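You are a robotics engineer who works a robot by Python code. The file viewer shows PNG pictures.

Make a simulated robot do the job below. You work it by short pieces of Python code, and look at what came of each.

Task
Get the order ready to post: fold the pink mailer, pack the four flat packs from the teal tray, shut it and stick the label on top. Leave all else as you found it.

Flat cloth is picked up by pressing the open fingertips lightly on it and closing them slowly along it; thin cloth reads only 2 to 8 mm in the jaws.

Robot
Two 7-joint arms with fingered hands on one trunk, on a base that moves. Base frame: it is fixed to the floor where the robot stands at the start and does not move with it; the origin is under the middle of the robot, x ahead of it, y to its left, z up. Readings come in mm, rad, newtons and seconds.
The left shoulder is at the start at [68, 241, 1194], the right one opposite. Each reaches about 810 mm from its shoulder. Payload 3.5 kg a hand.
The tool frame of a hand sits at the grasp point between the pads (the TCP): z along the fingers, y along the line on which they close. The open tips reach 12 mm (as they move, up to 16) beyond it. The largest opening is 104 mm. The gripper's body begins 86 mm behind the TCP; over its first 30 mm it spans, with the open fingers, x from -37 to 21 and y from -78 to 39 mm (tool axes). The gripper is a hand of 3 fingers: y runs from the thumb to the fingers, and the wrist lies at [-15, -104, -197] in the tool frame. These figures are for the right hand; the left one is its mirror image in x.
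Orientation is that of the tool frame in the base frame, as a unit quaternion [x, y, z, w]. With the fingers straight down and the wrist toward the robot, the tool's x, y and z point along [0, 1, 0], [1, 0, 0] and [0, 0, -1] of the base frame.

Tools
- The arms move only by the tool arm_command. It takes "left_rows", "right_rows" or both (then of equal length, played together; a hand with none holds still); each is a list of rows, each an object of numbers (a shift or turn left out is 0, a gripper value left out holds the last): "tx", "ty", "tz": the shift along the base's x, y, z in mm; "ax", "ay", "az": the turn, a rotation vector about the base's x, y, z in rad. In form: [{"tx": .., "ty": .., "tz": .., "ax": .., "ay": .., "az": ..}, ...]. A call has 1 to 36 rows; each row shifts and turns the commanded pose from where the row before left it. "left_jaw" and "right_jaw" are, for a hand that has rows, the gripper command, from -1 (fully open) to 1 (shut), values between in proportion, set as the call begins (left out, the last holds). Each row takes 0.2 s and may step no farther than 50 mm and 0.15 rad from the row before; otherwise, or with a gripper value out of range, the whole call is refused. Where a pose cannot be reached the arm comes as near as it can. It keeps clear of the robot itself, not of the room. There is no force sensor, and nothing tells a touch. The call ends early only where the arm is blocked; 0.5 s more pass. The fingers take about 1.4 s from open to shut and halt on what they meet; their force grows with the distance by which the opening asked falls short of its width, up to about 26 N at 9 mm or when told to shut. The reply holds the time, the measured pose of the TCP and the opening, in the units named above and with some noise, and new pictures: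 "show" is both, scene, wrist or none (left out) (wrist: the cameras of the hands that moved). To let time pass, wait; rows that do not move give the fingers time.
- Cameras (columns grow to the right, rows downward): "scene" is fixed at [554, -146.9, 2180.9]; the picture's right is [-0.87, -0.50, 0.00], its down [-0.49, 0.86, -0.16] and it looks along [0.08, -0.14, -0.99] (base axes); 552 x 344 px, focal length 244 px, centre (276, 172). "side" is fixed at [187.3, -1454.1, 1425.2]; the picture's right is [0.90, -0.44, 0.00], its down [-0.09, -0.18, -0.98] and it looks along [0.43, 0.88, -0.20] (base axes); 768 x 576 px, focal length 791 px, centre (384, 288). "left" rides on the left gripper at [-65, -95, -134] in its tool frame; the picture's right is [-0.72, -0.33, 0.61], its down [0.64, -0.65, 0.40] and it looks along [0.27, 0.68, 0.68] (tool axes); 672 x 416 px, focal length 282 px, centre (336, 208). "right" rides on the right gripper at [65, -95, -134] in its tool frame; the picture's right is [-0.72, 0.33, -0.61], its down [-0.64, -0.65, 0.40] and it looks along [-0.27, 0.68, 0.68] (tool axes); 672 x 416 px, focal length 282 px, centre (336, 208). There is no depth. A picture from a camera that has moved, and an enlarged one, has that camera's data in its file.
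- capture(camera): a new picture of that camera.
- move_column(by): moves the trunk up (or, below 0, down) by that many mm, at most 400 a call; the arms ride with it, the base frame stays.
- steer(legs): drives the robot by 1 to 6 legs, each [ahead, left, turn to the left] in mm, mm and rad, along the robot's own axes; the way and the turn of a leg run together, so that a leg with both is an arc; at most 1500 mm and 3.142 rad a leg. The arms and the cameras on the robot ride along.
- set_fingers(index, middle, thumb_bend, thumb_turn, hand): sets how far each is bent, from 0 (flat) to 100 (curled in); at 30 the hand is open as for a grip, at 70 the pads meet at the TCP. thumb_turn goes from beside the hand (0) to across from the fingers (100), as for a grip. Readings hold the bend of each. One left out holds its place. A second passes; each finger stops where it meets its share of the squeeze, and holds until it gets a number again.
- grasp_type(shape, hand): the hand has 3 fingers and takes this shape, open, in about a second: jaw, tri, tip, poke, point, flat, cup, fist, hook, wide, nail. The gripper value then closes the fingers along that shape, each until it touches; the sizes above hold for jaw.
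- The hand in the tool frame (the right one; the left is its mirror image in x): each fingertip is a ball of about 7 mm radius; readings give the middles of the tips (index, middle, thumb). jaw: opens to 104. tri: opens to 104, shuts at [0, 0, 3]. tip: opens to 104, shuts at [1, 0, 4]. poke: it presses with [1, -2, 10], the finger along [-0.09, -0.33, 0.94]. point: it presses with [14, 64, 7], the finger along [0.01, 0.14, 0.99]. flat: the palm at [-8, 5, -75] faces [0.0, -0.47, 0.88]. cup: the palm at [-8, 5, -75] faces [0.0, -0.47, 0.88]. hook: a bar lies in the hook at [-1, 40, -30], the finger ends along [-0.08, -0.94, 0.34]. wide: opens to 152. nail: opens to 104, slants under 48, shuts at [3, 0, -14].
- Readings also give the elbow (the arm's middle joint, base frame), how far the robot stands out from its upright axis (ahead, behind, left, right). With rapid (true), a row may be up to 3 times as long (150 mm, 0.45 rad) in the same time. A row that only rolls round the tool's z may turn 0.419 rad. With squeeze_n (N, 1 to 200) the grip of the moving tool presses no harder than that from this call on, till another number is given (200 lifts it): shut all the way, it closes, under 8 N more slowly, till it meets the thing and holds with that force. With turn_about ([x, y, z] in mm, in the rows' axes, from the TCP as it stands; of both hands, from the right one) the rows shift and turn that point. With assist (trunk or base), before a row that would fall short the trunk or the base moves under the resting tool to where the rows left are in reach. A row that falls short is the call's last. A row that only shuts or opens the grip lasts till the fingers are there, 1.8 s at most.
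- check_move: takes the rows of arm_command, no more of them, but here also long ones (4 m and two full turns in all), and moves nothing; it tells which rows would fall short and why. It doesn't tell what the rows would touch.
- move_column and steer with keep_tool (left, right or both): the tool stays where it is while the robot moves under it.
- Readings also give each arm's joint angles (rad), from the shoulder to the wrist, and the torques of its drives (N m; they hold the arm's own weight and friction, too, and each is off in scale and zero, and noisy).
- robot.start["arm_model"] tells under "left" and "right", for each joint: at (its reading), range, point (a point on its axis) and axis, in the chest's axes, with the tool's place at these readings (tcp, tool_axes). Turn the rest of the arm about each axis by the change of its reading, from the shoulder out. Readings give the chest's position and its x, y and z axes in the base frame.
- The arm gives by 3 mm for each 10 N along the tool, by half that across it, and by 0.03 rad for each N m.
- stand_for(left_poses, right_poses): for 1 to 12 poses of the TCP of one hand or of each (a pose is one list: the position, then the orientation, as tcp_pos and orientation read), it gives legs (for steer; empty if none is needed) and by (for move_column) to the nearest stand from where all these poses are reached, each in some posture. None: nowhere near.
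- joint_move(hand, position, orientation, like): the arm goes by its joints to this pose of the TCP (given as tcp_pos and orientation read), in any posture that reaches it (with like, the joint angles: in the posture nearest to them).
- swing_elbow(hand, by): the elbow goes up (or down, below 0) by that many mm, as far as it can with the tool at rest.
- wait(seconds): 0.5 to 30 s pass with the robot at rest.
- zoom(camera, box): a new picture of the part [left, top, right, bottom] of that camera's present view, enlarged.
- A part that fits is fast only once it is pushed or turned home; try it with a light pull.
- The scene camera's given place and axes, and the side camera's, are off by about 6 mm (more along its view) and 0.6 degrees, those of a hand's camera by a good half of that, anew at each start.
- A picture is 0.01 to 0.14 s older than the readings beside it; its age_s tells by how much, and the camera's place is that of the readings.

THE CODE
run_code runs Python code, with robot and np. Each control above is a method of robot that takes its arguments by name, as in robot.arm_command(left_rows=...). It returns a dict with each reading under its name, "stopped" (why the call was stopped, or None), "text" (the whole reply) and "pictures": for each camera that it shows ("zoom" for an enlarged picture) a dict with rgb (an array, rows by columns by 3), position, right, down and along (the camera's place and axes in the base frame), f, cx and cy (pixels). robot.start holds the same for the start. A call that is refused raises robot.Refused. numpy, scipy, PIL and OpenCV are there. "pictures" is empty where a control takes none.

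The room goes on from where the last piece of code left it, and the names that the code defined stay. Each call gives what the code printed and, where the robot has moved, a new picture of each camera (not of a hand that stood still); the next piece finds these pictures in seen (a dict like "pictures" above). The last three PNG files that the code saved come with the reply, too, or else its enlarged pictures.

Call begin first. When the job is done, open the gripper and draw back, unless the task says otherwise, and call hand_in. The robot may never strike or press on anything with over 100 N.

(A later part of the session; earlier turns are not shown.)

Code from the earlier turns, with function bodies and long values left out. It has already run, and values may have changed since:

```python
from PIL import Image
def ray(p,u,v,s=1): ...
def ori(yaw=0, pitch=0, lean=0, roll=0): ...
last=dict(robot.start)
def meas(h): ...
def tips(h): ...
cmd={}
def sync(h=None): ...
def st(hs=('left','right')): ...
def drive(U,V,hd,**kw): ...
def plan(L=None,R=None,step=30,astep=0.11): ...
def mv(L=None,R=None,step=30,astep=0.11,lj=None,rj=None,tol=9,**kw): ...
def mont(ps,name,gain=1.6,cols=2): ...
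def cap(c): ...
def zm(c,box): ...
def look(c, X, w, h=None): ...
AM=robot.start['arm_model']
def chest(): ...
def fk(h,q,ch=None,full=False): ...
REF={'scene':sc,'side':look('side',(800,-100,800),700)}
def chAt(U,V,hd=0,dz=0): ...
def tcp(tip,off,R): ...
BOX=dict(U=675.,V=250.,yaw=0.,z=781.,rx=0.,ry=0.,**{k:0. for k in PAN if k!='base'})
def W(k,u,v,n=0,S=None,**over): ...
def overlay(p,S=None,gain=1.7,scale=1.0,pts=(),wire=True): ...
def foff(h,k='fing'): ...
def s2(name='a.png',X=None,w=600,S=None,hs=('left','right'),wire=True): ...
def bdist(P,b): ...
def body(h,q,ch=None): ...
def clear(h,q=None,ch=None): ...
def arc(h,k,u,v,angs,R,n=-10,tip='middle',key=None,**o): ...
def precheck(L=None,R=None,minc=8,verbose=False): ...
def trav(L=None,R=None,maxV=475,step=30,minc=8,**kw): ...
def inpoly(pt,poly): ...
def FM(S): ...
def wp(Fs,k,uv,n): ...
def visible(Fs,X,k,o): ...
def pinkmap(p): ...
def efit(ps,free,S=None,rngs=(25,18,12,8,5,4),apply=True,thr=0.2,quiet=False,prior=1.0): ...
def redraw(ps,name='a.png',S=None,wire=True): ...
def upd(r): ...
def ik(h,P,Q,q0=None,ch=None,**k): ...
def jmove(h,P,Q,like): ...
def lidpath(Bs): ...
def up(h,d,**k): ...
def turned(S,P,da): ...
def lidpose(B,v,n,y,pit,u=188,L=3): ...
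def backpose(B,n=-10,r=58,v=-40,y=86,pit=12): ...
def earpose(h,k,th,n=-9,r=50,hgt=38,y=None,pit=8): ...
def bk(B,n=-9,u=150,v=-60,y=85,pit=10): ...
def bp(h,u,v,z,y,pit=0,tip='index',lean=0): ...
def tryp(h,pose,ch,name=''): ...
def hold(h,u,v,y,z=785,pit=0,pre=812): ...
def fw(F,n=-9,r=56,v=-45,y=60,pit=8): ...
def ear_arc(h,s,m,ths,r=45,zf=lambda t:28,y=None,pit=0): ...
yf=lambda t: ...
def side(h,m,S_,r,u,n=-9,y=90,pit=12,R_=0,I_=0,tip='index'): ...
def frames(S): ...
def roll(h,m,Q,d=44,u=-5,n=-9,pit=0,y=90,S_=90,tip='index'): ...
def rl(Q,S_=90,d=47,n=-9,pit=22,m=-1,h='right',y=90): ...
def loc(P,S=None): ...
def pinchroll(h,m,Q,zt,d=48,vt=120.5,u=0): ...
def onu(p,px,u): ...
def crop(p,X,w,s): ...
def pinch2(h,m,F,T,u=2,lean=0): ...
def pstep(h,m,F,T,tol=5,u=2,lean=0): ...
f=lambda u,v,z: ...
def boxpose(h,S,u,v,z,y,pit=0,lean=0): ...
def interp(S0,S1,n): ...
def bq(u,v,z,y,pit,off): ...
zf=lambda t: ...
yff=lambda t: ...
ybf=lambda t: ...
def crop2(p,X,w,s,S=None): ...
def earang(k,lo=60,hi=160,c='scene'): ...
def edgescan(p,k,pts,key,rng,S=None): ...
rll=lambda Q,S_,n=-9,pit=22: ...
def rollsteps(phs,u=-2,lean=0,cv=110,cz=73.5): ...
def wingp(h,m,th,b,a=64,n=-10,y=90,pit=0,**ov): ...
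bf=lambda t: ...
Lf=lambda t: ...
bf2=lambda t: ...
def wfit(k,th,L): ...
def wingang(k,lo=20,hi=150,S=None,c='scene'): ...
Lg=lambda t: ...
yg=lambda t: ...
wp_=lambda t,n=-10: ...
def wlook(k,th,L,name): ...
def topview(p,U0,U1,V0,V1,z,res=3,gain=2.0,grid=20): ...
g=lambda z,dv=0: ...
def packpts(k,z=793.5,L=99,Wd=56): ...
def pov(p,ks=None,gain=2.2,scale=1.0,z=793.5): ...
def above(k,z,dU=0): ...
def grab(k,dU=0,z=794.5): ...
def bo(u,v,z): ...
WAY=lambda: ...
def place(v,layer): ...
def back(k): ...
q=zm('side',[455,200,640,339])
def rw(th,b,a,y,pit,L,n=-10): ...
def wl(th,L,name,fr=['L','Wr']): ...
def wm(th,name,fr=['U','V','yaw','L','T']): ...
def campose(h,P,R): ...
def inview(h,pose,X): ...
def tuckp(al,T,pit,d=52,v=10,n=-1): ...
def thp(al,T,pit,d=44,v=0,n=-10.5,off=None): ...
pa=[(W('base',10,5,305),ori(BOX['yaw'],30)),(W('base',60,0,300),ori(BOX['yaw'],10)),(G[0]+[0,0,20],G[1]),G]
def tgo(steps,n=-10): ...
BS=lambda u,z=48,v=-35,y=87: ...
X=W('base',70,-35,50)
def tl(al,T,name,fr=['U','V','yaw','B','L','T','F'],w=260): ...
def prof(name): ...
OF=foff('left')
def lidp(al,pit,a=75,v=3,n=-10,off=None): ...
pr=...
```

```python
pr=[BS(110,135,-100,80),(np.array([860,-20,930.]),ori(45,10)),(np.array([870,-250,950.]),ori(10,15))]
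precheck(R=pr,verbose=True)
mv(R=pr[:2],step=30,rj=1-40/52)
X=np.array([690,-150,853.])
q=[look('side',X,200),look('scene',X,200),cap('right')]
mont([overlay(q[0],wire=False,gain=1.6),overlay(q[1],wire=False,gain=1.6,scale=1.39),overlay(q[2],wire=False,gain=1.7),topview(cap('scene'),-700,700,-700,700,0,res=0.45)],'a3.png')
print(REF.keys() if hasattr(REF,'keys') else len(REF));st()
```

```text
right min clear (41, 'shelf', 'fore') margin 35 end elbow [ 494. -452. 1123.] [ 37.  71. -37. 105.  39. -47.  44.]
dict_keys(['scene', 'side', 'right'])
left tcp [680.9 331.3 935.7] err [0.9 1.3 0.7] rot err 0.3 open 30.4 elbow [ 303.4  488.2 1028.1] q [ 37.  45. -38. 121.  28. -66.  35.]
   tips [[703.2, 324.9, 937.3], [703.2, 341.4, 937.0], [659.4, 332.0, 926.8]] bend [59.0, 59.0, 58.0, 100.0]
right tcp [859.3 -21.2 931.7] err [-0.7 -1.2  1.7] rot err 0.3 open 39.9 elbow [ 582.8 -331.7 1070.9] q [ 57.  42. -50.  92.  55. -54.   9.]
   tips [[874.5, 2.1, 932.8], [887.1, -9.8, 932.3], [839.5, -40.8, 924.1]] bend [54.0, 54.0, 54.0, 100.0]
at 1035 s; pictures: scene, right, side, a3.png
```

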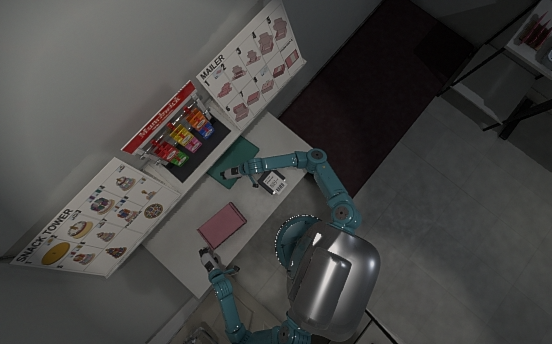

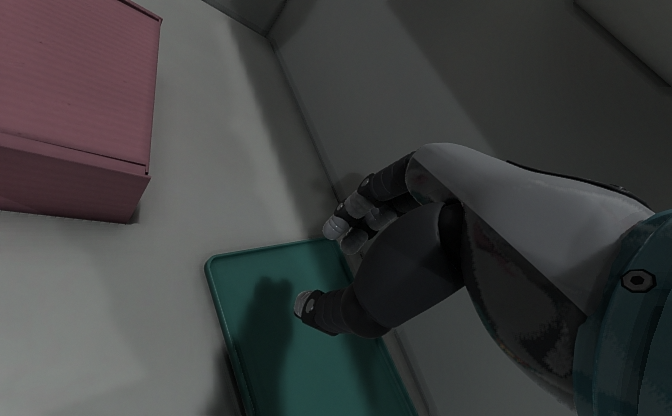

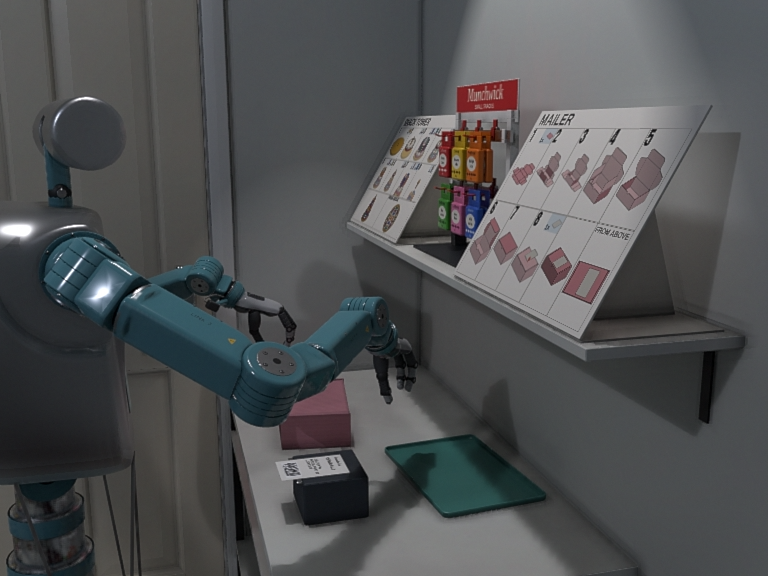

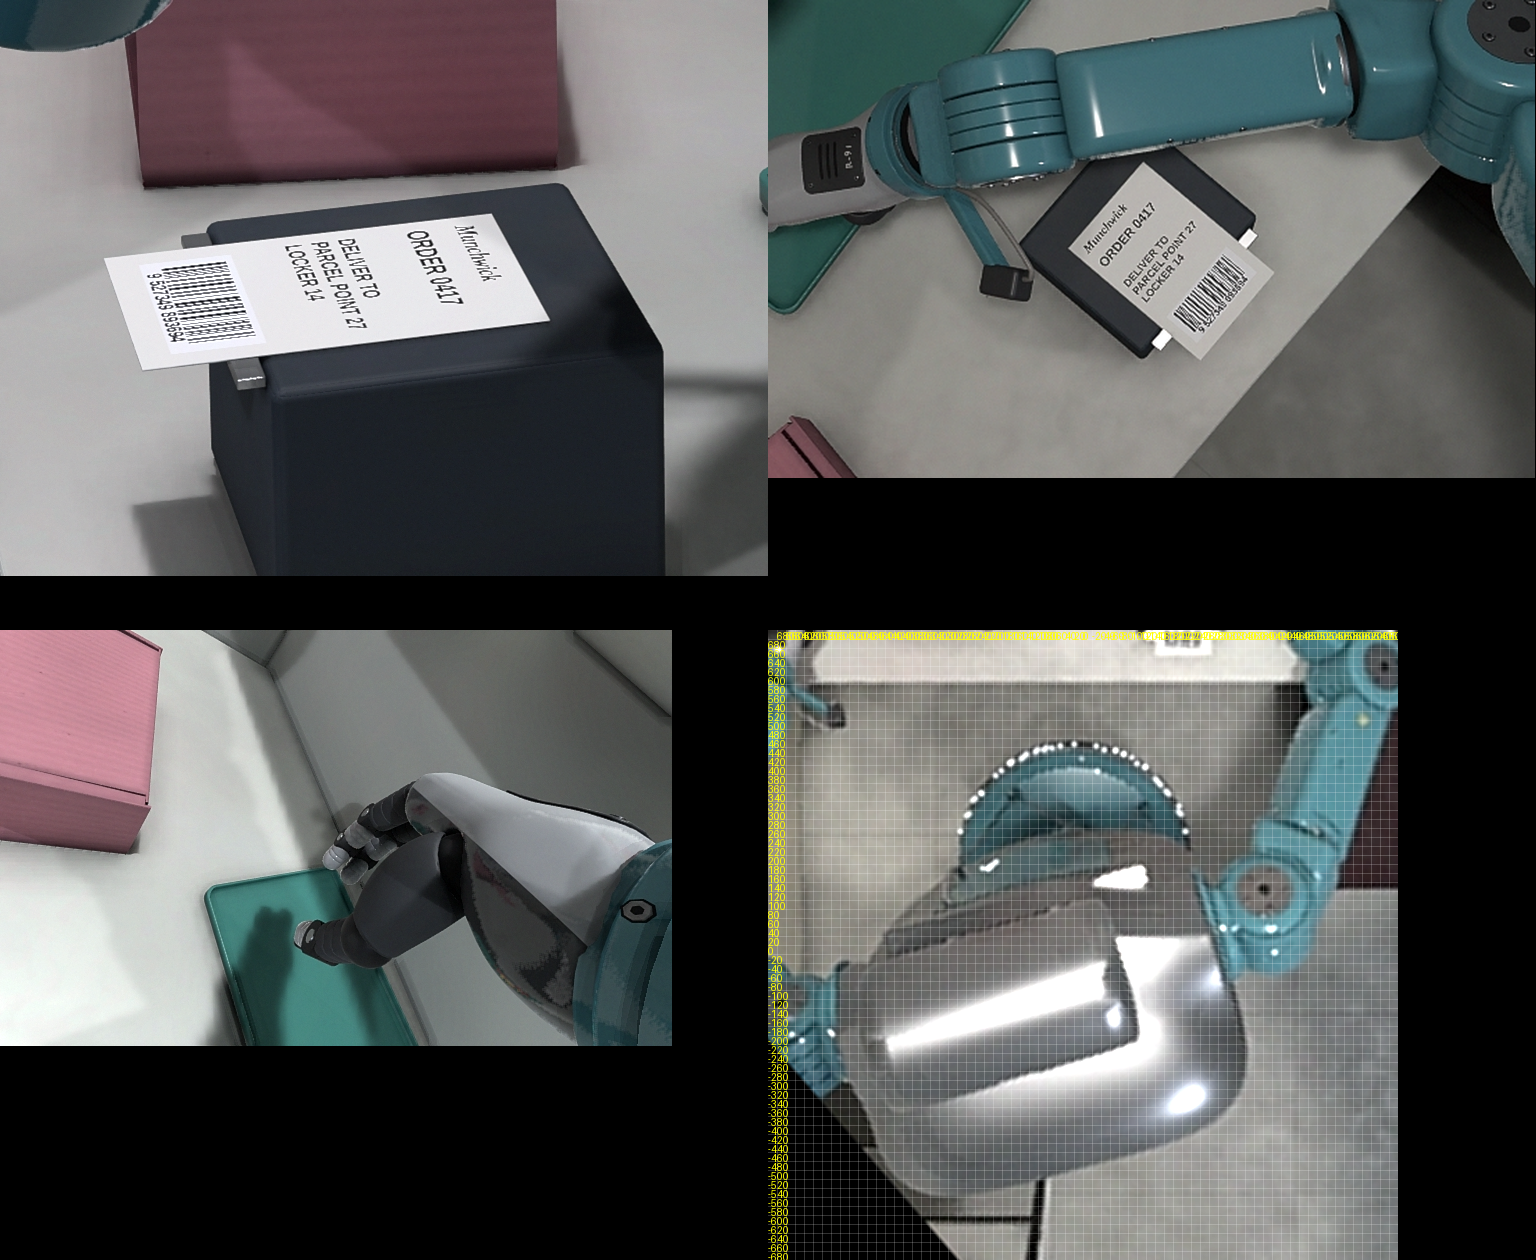

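```python
q=zm('scene',[270,200,500,343]);r0=robot.start['pictures']['scene']
im0=Image.fromarray(np.clip(r0['rgb']*1.8,0,255).astype(np.uint8)).crop((270,200,500,343)).resize((736,458),Image.LANCZOS)
im1=Image.fromarray(np.clip(robot.start['pictures']['side']['rgb']*1.6,0,255).astype(np.uint8))
mont([overlay(q,wire=False,gain=1.8,scale=1.33),im0,im1],'a3.png')
print({k:last[k] for k in last if 'stand' in k or 'out' in k or 'ahead' in k}); print(list(last.keys()))
X=np.array([675,-150,853.]);ps=[look('side',X,150),look('scene',X,150)]
mont([overlay(ps[0],wire=False,gain=1.5),overlay(ps[1],wire=False,gain=1.5,scale=1.39)],'b3.png')
```

```text
{'stands out': [664.0, 240.0, 517.0, 503.0], "left joints allow a turn about the tool's z of": [3.665, -1.222], "right joints allow a turn about the tool's z of": [1.92, -1.396], 'right hand out of reach, approached as far as the arm can': 'row 5 (row 5: joint 4 at its end (1 is at the shoulder); short by 4.0 mm and 0.0 rad)', 'left hand out of reach, approached as far as the arm can': 'row 2 (row 2: joint 4 at its end (1 is at the shoulder); short by 18.0 mm and 0.017 rad)'}
['stopped', 'text', 'time_s', 'left_tcp_pos', 'left_orientation', 'left_opening', 'left_shape', 'left_bend', 'left_fingertips', 'left_joint angles', 'left_joint torques', 'left_elbow', 'right_tcp_pos', 'right_orientation', 'right_opening', 'right_shape', 'right_bend', 'right_fingertips', 'right_joint angles', 'right_joint torques', 'right_elbow', 'trunk travel left (down, up)', 'robot x, y, heading', 'stands out', 'chest position', 'chest axes', 'pictures', 'arm_model', "left joints allow a turn about the tool's z of", "right joints allow a turn about the tool's z of", 'right hand out of reach, approached as far as the arm can', 'left hand out of reach, approached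 as far as the arm can']
at 1035 s; pictures: a3.png, b3.png
```

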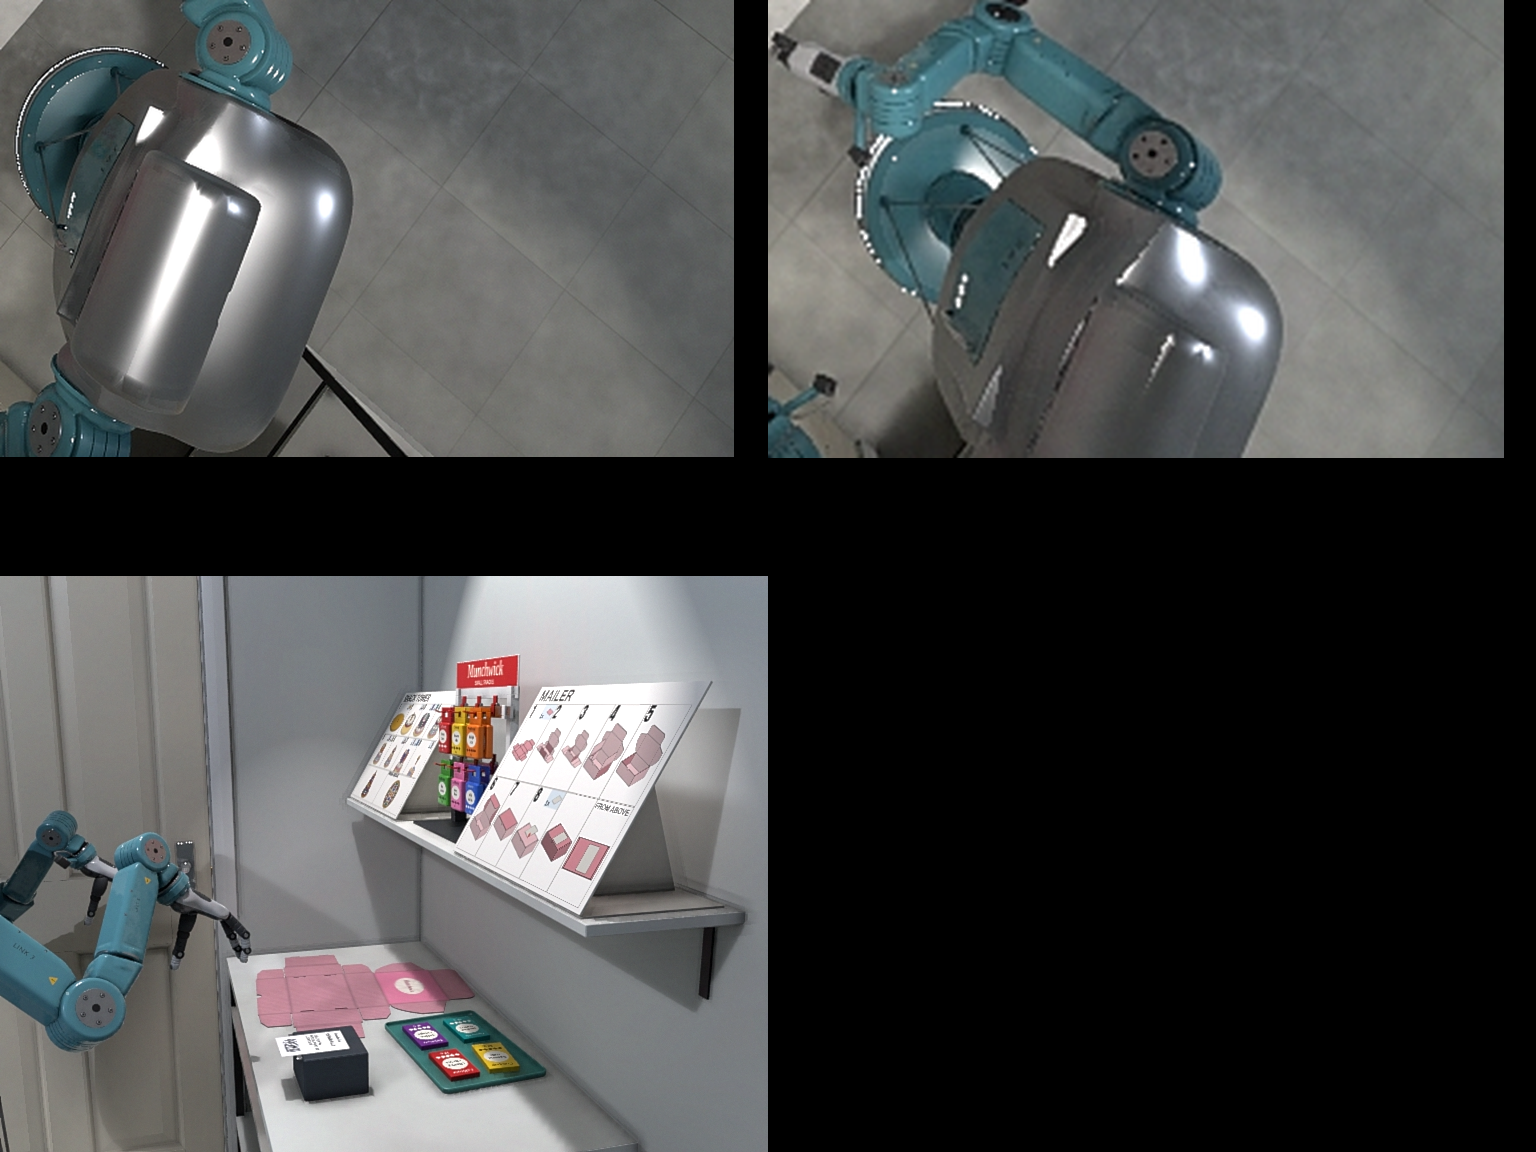

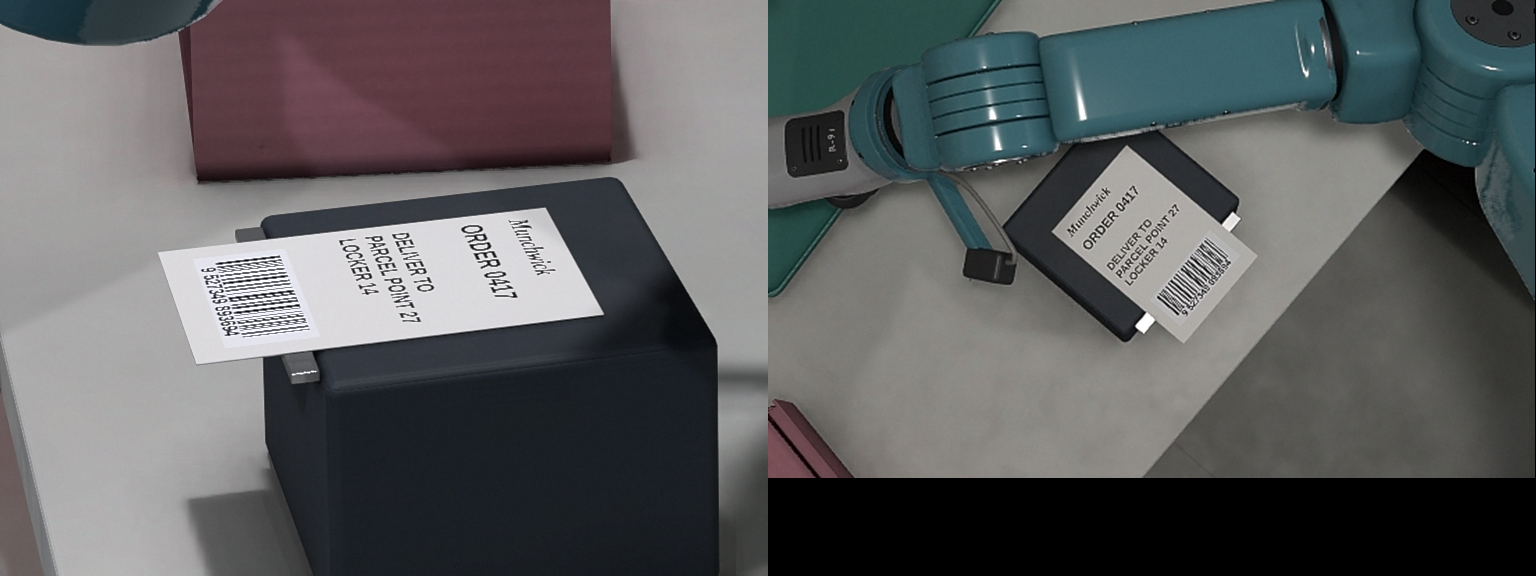

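```python
def tri(obs):
    A_=np.zeros((3,3));b_=np.zeros(3);rs=[ray(p,u,v,1) for p,u,v in obs]
    for o,d in rs: d=d/np.linalg.norm(d);M=np.eye(3)-np.outer(d,d);A_+=M;b_+=M@o
    x=np.linalg.solve(A_,b_);return x,[round(float(np.linalg.norm(np.cross(x-o,d/np.linalg.norm(d)))),1) for o,d in rs]
LC=[]
for a,b in[((159,252),(1184,344)),((195,363),(1257,256)),((604,315),(1127,146)),((546,208),(1053,230))]:
    x,e=tri([(ps[0],*a),(ps[1],(b[0]-768)/1.39,b[1]/1.39)]);LC.append(x);print(x.round(1),e)
LC=np.array(LC);d=(LC[2]+LC[3]-LC[0]-LC[1])/2;print(np.linalg.norm(d),np.degrees(np.arctan2(d[1],d[0])),np.linalg.norm(LC[0]-LC[1]))
for a,b in[((292,372),(1233,212)),((236,229),(1135,326))]: print('bar',tri([(ps[0],*a),(ps[1],(b[0]-768)/1.39,b[1]/1.39)]))
for (U_,V_,hd) in[(60,20,0),(60,20,10),(100,0,0),(60,60,5)]:
  for dz in(0,-60):
    ch=chAt(U_,V_,hd,dz);print('stand',U_,V_,hd,dz)
    for nm,h,p in[('pick','right',(np.array([628,-150,853.]),ori(0,85))),('pick20','right',(np.array([628,-150,853.]),ori(20,85))),('place','right',(W('base',-47,0,105),ori(BOX['yaw']+20,68))),('press','left',(W('base',40,0,85),ori(BOX['yaw']-60,10)))]:
        tryp(h,p,ch,nm)
```

```text
[ 615.8 -110.9  854. ] [0.3, 0.3]
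[ 616.5 -186.   854. ] [0.3, 0.3]
[ 729.8 -185.5  853.7] [0.3, 0.3]
[ 729.4 -111.2  854.5] [0.1, 0.1]
113.46440604669091 0.037120468217905156 75.01369369732421
bar (array([ 644.3, -197.5,  853.5]), [3.4, 3.4])
bar (array([643.7, -98.5, 853.1]), [3.7, 3.7])
stand 60 20 0 0
pick margin 26 (46, 'table', 'palm') q [ 16.   3. -21.  56.  23.  61. -18.] elbow [ 196. -232.  917.] wrist in chest [ 370. -178. -405.]
pick20 margin 32 (39, 'table', 'palm') q [ 18.   9. -17.  53.   3.  61.  11.] elbow [ 210. -265.  923.] wrist in chest [ 388. -247. -403.]
place none
press none
stand 60 20 0 -60
pick margin 25 (46, 'table', 'palm') q [  9.   2. -15.  77.  20.  46. -20.] elbow [ 164. -231.  851.] wrist in chest [ 363. -178. -345.]
pick20 margin 35 (39, 'table', 'palm') q [ 13.  12. -16.  74.   4.  46.  11.] elbow [ 180. -282.  858.] wrist in chest [ 381. -247. -343.]
place none
press none
stand 60 20 10 0
pick margin 28 (46, 'table', 'palm') q [  6.   5.  -9.  67.  22.  59. -18.] elbow [ 192. -232.  910.] wrist in chest [ 333. -238. -410.]
pick20 margin 33 (39, 'table', 'palm') q [ 7. 10. -2. 64. -2. 59. 14.] elbow [ 203. -258.  914.] wrist in chest [ 339. -310. -409.]
place none
press none
stand 60 20 10 -60
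pick margin 26 (46, 'table', 'palm') q [  0.   3.  -4.  86.  20.  45. -19.] elbow [ 162. -228.  848.] wrist in chest [ 326. -238. -350.]
pick20 margin 35 (39, 'table', 'palm') q [ 2. 12. -1. 83. -1. 46. 15.] elbow [ 177. -271.  854.] wrist in chest [ 331. -310. -349.]
place margin 7 (62, 'table', 'wrist') q [ 54. -16. -76.  37. -73. -63. 119.] elbow [355. -66. 965.] wrist in chest [ 427.   74. -240.]
press none
stand 100 0 0 0
pick margin 30 (46, 'table', 'palm') q [  20.   17.  -56.   65. -120.  -74.  142.] elbow [ 247. -312.  927.] wrist in chest [ 331. -158. -410.]
pick20 margin 29 (39, 'table', 'palm') q [  9.   6. -14.  63.  -2.  58.  10.] elbow [ 204. -273.  912.] wrist in chest [ 348. -227. -408.]
place none
press none
stand 100 0 0 -60
pick margin 32 (46, 'table', 'palm') q [   9.   14.  -36.   84. -132.  -55.  139.] elbow [ 198. -306.  856.] wrist in chest [ 323. -158. -350.]
pick20 margin 32 (39, 'table', 'palm') q [  4.   9. -13.  83.  -2.  44.  11.] elbow [ 178. -285.  851.] wrist in chest [ 341. -227. -348.]
place none
press none
stand 60 60 5 0
pick margin 34 (46, 'table', 'palm') q [ 10.  11. -17.  63.  28.  60. -16.] elbow [ 193. -224.  915.] wrist in chest [ 350. -249. -408.]
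pick20 margin 28 (39, 'table', 'palm') q [ 12.   5.   8.  57. -20.  63.  26.] elbow [ 205. -207.  915.] wrist in chest [ 361. -319. -406.]
place none
press none
stand 60 60 5 -60
pick margin 33 (46, 'table', 'palm') q [  4.  10. -11.  82.  26.  46. -20.] elbow [ 163. -227.  852.] wrist in chest [ 342. -249. -348.]
pick20 margin 31 (39, 'table', 'palm') q [  6.   8.   5.  78. -17.  49.  29.] elbow [ 174. -222.  852.] wrist in chest [ 354. -319. -347.]
place margin 9 (62, 'table', 'wrist') q [ 53. -14. -76.  44. -75. -60. 118.] elbow [346. -64. 956.] wrist in chest [ 416.   72. -241.]
press none
at 1035 s; pictures: none, as the robot has not moved
```

```python
print(np.degrees(AM['right']['range']).round().tolist(),last['trunk travel left (down, up)'])
for (U_,V_,hd) in[(220,60,5),(220,40,15),(180,80,10),(240,90,0)]:
  for dz in(-50,):
    ch=chAt(U_,V_,hd,dz);print('stand',U_,V_,hd,dz)
    for nm,h,p in[('place0','right',(W('base',-47,0,105),ori(BOX['yaw']+0,68))),('place25','right',(W('base',-47,0,105),ori(BOX['yaw']+25,68))),('place40','right',(W('base',-47,0,105),ori(BOX['yaw']+40,68))),('press-70','left',(W('base',30,10,85),ori(BOX['yaw']-70,10))),('press-50','left',(W('base',30,10,85),ori(BOX['yaw']-50,10)))]:
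        tryp(h,p,ch,nm)
```

```text
[[-66.0, 170.0], [-23.0, 147.0], [-147.0, 147.0], [2.0, 144.0], [-164.0, 164.0], [-115.0, 115.0], [-172.0, 172.0]] [-307.0, 447.0]
stand 220 60 5 -50
place0 margin 1 (54, 'table', 'cam') q [ 41. -22. -90.  55. -69. -98.  99.] elbow [444. -28. 939.] wrist in chest [ 259.  163. -271.]
place25 margin 22 (61, 'table', 'wrist') q [ 37.  -1. -84.  82. -77. -72.  98.] elbow [ 456. -132.  903.] wrist in chest [ 264.   67. -270.]
place40 margin 30 (57, 'table', 'wrist') q [ 33.   7. -76.  89. -83. -49. 104.] elbow [ 446. -178.  893.] wrist in chest [ 286.   14. -267.]
press-70 margin 27 (100, 'handle', 'elbow') q [ 54.  15. -22.  67.  71. -88. -63.] elbow [491. 388. 980.] wrist in chest [531. 255. -57.]
press-50 margin 35 (105, 'handle', 'elbow') q [ 45.  16. -19.  84.  59. -80. -41.] elbow [457. 391. 946.] wrist in chest [485. 247. -63.]
stand 220 40 15 -50
place0 margin 7 (54, 'table', 'cam') q [  42.  -16.  -86.   60.  -68. -105.   96.] elbow [476. -32. 933.] wrist in chest [ 287.  134. -267.]
place25 margin 27 (61, 'table', 'wrist') q [ 37.   4. -82.  86. -76. -79.  96.] elbow [ 493. -133.  901.] wrist in chest [ 275.   38. -269.]
place40 margin 27 (57, 'table', 'wrist') q [ 16.   4. -53.  94. -98. -38. 101.] elbow [ 407. -166.  865.] wrist in chest [ 288.  -19. -267.]
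press-70 margin 27 (130, 'handle', 'elbow') q [ 66.   4. -29.  45.  72. -86. -74.] elbow [ 482.  357. 1025.] wrist in chest [571. 172. -52.]
press-50 margin 30 (120, 'handle', 'elbow') q [ 54.   7. -26.  69.  61. -78. -49.] elbow [445. 369. 975.] wrist in chest [523. 172. -58.]
stand 180 80 10 -50
place0 margin 10 (54, 'table', 'cam') q [ 43. -13. -84.  62. -69. -97.  98.] elbow [441. -30. 931.] wrist in chest [ 307.  113. -265.]
place25 margin 26 (61, 'table', 'wrist') q [ 27.   3. -64.  85. -88. -57.  97.] elbow [ 396. -120.  881.] wrist in chest [ 303.   17. -265.]
place40 margin 25 (57, 'table', 'wrist') q [  15.    2.  -44.   91. -108.  -24.  110.] elbow [ 347. -132.  865.] wrist in chest [ 321.  -39. -263.]
press-70 margin 26 (116, 'handle', 'elbow') q [ 72.   3. -37.  33.  79. -79. -76.] elbow [ 482.  371. 1054.] wrist in chest [586. 178. -50.]
press-50 margin 29 (106, 'handle', 'elbow') q [ 57.   6. -25.  62.  58. -75. -48.] elbow [444. 381. 987.] wrist in chest [539. 174. -56.]
stand 240 90 0 -50
place0 margin 4 (54, 'table', 'cam') q [ 39. -19. -92.  63. -72. -98.  96.] elbow [447. -32. 925.] wrist in chest [ 225.  156. -275.]
place25 margin 23 (61, 'table', 'wrist') q [ 35.   0. -86.  87. -79. -69.  97.] elbow [ 446. -131.  895.] wrist in chest [ 237.   61. -273.]
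place40 margin 25 (57, 'table', 'wrist') q [  16.    2.  -59.   93. -102.  -29.  106.] elbow [ 366. -145.  865.] wrist in chest [ 264.    9. -270.]
press-70 margin 27 (78, 'handle', 'elbow') q [ 45.  20. -19.  83.  70. -88. -54.] elbow [504. 417. 952.] wrist in chest [488. 273. -62.]
press-50 margin 34 (91, 'handle', 'elbow') q [ 37.  19. -15.  97.  56. -81. -34.] elbow [472. 416. 925.] wrist in chest [442. 261. -68.]
at 1035 s; pictures: none, as the robot has not moved
```

```python
mv(L=(cmd['left'][0]+[20,0,50],ori(-2,20)),R=(np.array([840,-40,990.]),ori(42,25)),step=25)
drive(100,0,0)
upd(robot.move_column(by=-50));sync();st();print(chest()[0])
PRE=(np.array([545,-188,890.]),ori(25,88))
q1,e=ik('right',*PRE,np.radians([0,10,-10,90,0,35,12]));print(np.degrees(q1).round(),e)
q0=np.array(last['right_joint angles'])
for s in np.linspace(0,1,9):
    q=q0+(q1-q0)*s;print(fk('right',q,None,True)[0].round(),clear('right',q))
```

```text
base [102.   -2.2] -0.14456434359030057
left tcp [642.1 179.3 937.6] err [0. 0. 0.] rot err 0.0 open 30.4 elbow [312.7 416.1 953. ] q [ 36.  39. -27. 126.  27. -72.  30.]
   tips [[661.8, 167.6, 941.5], [666.0, 183.6, 941.1], [622.4, 185.2, 926.6]] bend [59.0, 59.0, 58.0, 100.0]
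right tcp [ 680.6 -215.9  942.2] err [0. 0. 0.] rot err 0.0 open 39.9 elbow [ 308.4 -469.3 1001.1] q [ 42.  51. -32. 114.  45. -48.  18.]
   tips [[701.1, -198.8, 950.3], [709.5, -213.9, 950.0], [658.5, -227.3, 927.6]] bend [54.0, 54.0, 54.0, 100.0]
[ 159.5   -4.3 1162.1]
[-10.  19.  -9. 101.   1.  49.  16.] 1.1075961616952704e-06
[ 681. -216.  942.] (143, 'printer', 'palm')
[ 693. -197.  939.] (122, 'printer', 'palm')
[ 697. -184.  937.] (102, 'printer', 'palm')
[ 693. -178.  934.] (83, 'printer', 'palm')
[ 680. -178.  929.] (67, 'printer', 'palm')
[ 659. -181.  922.] (62, 'printer', 'palm')
[ 629. -184.  912.] (74, 'printer', 'palm')
[ 591. -187.  902.] (95, 'table', 'wrist')
[ 545. -188.  890.] (121, 'table', 'wrist')
at 1040 s; pictures: scene, right, left, side
```

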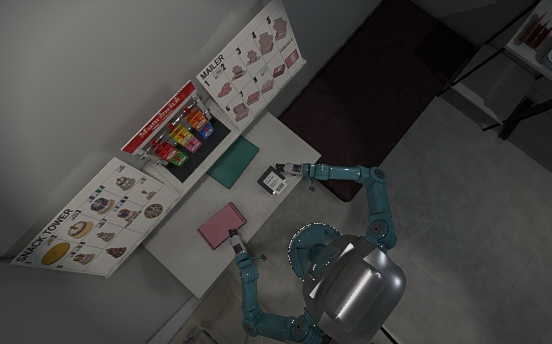

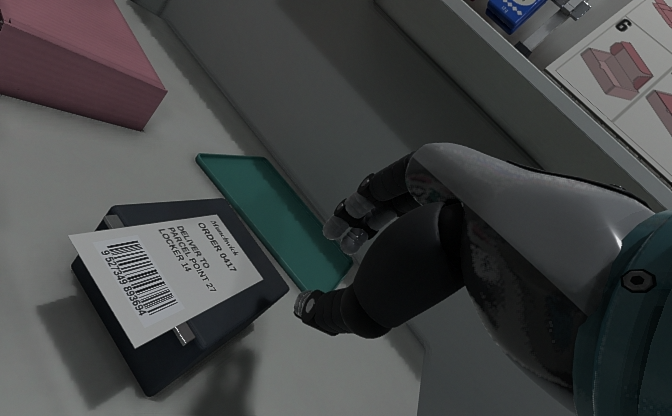

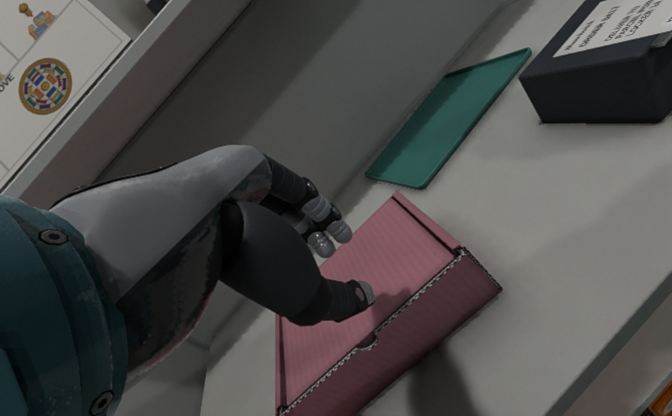

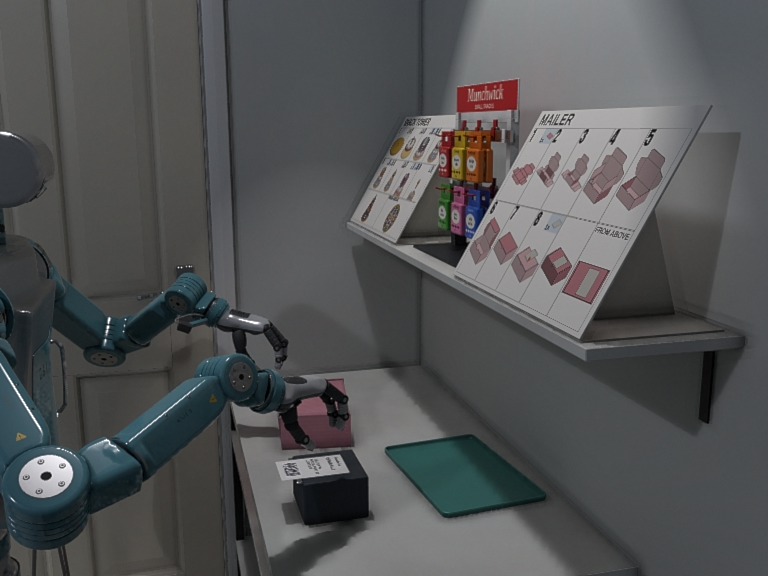

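```python
P1=(np.array([560,-185,965.]),ori(25,88))
q1,e=ik('right',*P1,q1);print(np.degrees(q1).round(),e)
for s in np.linspace(0,1,5):
    q=q0+(q1-q0)*s;print(fk('right',q,None,True)[0].round(),clear('right',q))
jmove('right',*P1,q1);st(['right'])
RL=ori(25,88);PKP=np.array([625,-148.4,854.3])
pa=[(PKP-RL[:,2]*75,RL),(PKP-RL[:,2]*35,RL)]
precheck(R=pa+[(PKP,RL)],verbose=True,minc=5)
mv(R=pa,step=20,rj=1-30/52);st(['right'])
def lab(name,X=None,w=150):
    X=meas('right')[0] if X is None else X
    ps=[look('side',X,w),look('scene',X,w),cap('right')]
    mont([overlay(ps[0],wire=False,gain=1.5,pts=tips('right')),overlay(ps[1],wire=False,gain=1.5,scale=1.39),overlay(ps[2],wire=False,gain=1.8,pts=LC),overlay(cap('left'),wire=False,gain=1.8)],name);return ps
ps=lab('a3.png',PKP)
```

```text
[-10.  21.  -7. 116.   2.  34.  18.] 0.0006617242083737419
[ 681. -216.  942.] (143, 'printer', 'palm')
[ 685. -175.  949.] (115, 'printer', 'palm')
[ 666. -163.  960.] (98, 'printer', 'wrist')
[ 624. -171.  966.] (105, 'printer', 'palm')
[ 560. -185.  965.] (143, 'printer', 'palm')
Traceback (most recent call last):
  File "code202", line 5, in <module>
    jmove('right',*P1,q1);st(['right'])
    ~~~~~^^^^^^^^^^^^^^^^
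  File "code49", line 2, in jmove
    r=upd(robot.joint_move(hand=h,position=toB(P).tolist(),orientation=Ro.from_matrix(RT@Q).as_quat().tolist(),like=list(map(float,like))));cmd[h]=(np.array(P,float),Q);return r
          ~~~~~~~~~~~~~~~~^^^^^^^^^^^^^^^^^^^^^^^^^^^^^^^^^^^^^^^^^^^^^^^^^^^^^^^^^^^^^^^^^^^^^^^^^^^^^^^^^^^^^^^^^^^^^^^^^^^^^^^^^^^^^^^^
Refused: it found no way there; nothing moved
at 1040 s; pictures: scene, side
```

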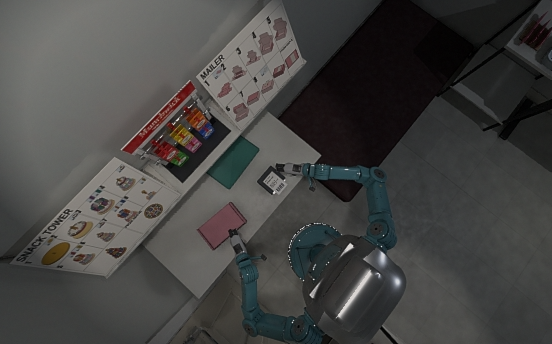

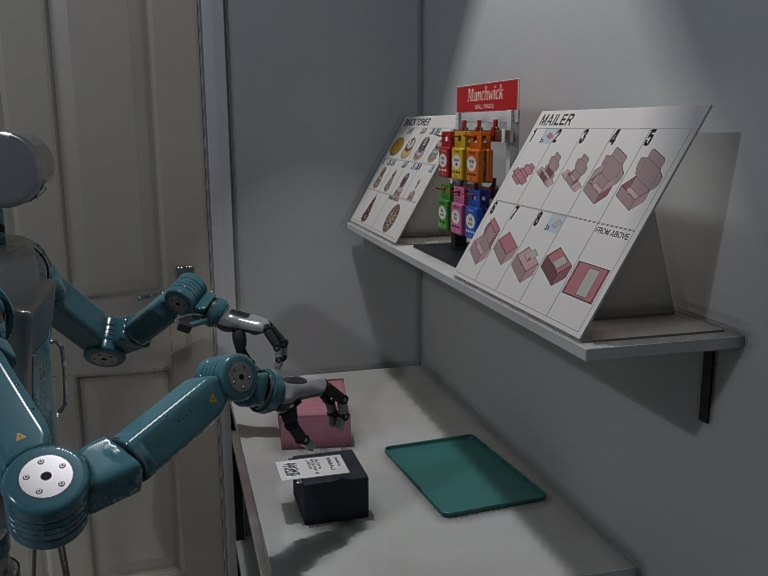

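```python
RL=ori(25,88);PKP=np.array([625,-148.4,854.3])
pa=[(np.array([680,-200,960.]),ori(25,45)),(np.array([660,-190,960.]),ori(25,65)),(np.array([610,-185,950.]),ori(25,88)),(np.array([560,-180,900.]),RL),(PKP-RL[:,2]*70,RL),(PKP-RL[:,2]*35,RL)]
precheck(R=pa+[(PKP,RL)],verbose=True,minc=5)
pl=plan(None,pa,45,0.14);rows=pl['right'][0];print(len(rows))
print(robot.check_move(right_rows=rows)['text'])
```

```text
right min clear (34, 'table', 'wrist') margin 25 end elbow [ 197. -305.  862.] [  8.  13. -17.  79.   1.  52.  13.]
13
every row is in reach
right fingertips at the last pose, as now bent (base frame): [[554.0, -269.0, 881.0], [558.0, -285.0, 881.0], [553.0, -275.0, 827.0]]
at 1040 s; pictures: scene, side
```

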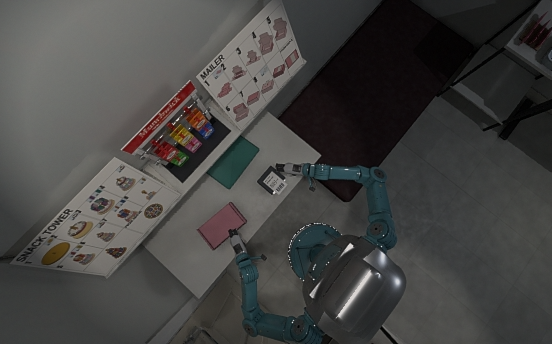

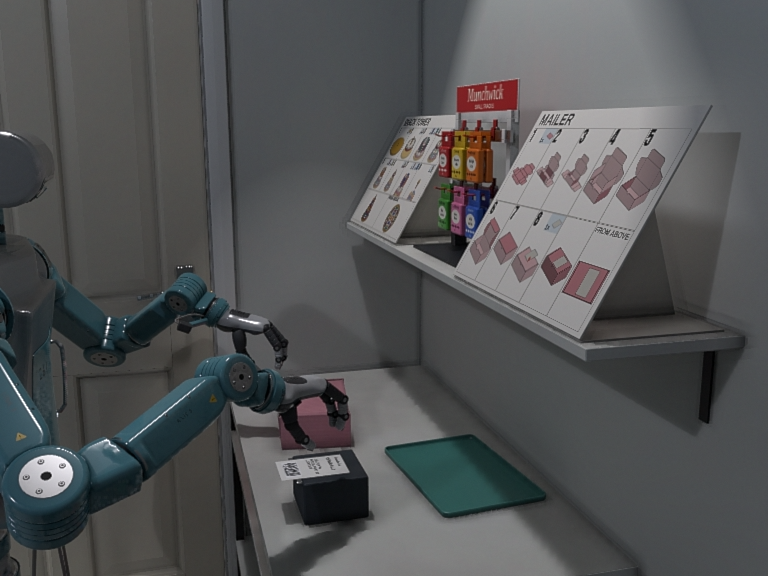

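```python
mv(R=pa[:3],step=20,astep=0.07,rj=1-30/52);st(['right'])
precheck(R=pa[3:]+[(PKP,RL)],verbose=True,minc=10)
mv(R=pa[3:],step=18);st(['right'])
def lab(name,X=None,w=150):
    X=meas('right')[0] if X is None else X
    ps=[look('side',X,w),look('scene',X,w),cap('right')]
    mont([overlay(ps[0],wire=False,gain=1.5,pts=tips('right')),overlay(ps[1],wire=False,gain=1.5,scale=1.39),overlay(ps[2],wire=False,gain=1.8,pts=LC),overlay(cap('left'),wire=False,gain=1.8)],name);return ps
ps=lab('a3.png',PKP)
```

```text
right tcp [ 611.1 -185.   950.3] err [ 1.1 -0.   0.3] rot err 0.3 open 29.6 elbow [ 167.5 -354.9  875.2] q [  1.  22. -12. 105.   8.  35.  14.]
   tips [[612.3, -177.7, 971.6], [620.3, -193.2, 972.0], [613.4, -184.0, 927.7]] bend [59.0, 59.0, 59.0, 100.0]
right min clear (34, 'table', 'wrist') margin 37 end elbow [ 199. -312.  863.] [  8.  14. -19.  79.   4.  52.  11.]
right tcp [ 595.6 -163.1  854.6] err [ 2.3  0.1 -0.9] rot err 0.4 open 29.6 elbow [ 169.2 -320.4  866.6] q [  2.  16. -17.  85.   5.  53.  11.]
   tips [[596.8, -155.8, 875.9], [604.7, -171.3, 876.3], [598.0, -162.0, 832.0]] bend [59.0, 59.0, 59.0, 100.0]
at 1046 s; pictures: scene, right, side, a3.png
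```

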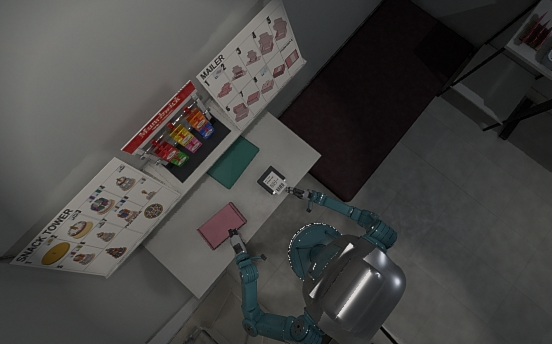

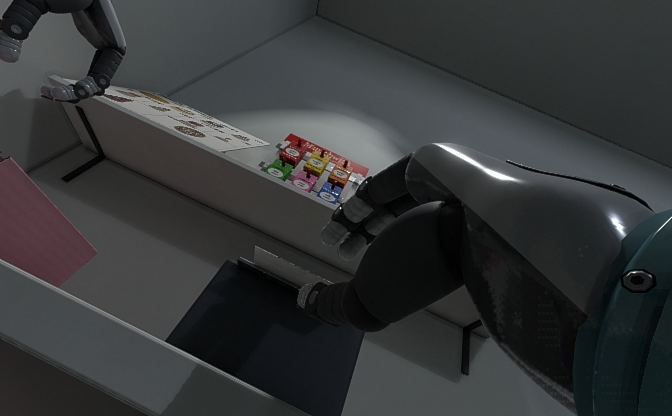

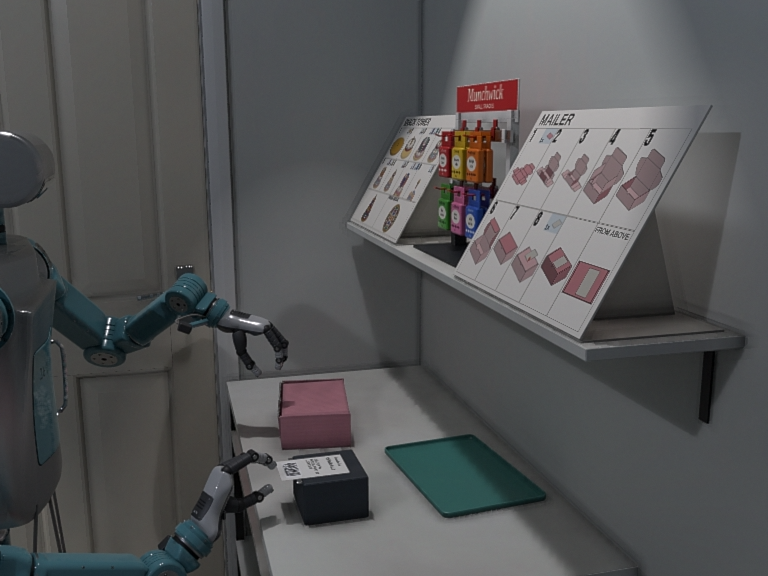

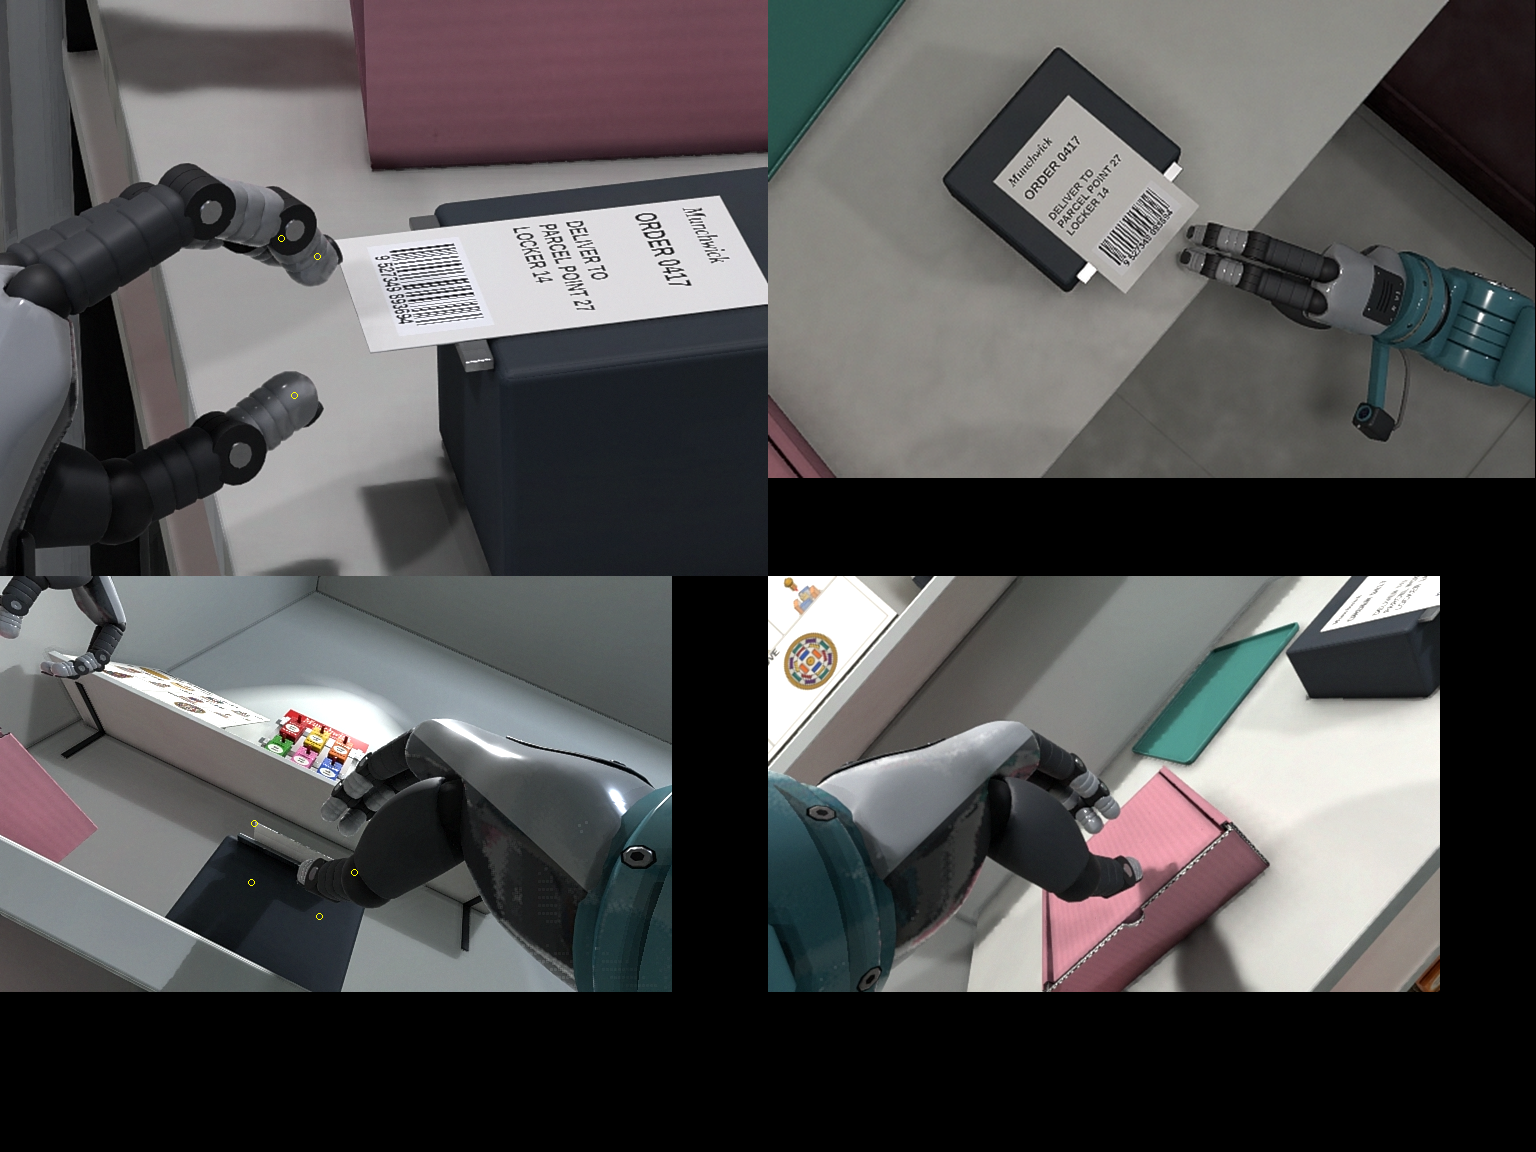

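```python
PKP=np.array([622.7,-148.6,854.6])
mv(R=(PKP,RL),step=6,rj=1-18/52);print(tips('right').round(1))
p0=look('side',PKP,110)
mv(R=[(None,)]*6,rj=1,squeeze_n=12,tol=12);st(['right'])
ps=lab('a3.png',PKP+[30,0,0]);mont([overlay(p0,wire=False,gain=1.5)],'b3.png')
```

```text
[[ 625.7 -142.   869.7]
 [ 632.6 -156.7  870. ]
 [ 625.9 -147.5  837.3]]
right tcp [ 624.4 -149.6  855.7] err [ 1.7 -1.   1.1] rot err 0.3 open 0.0 elbow [ 197.  -308.1  862.8] q [  8.  14. -19.  79.   4.  53.  11.]
   tips [[625.2, -142.2, 861.7], [632.6, -158.0, 862.9], [626.2, -149.0, 850.9]] bend [70.0, 70.0, 70.0, 100.0]
at 1050 s; pictures: scene, right, side, a3.png, b3.png
```

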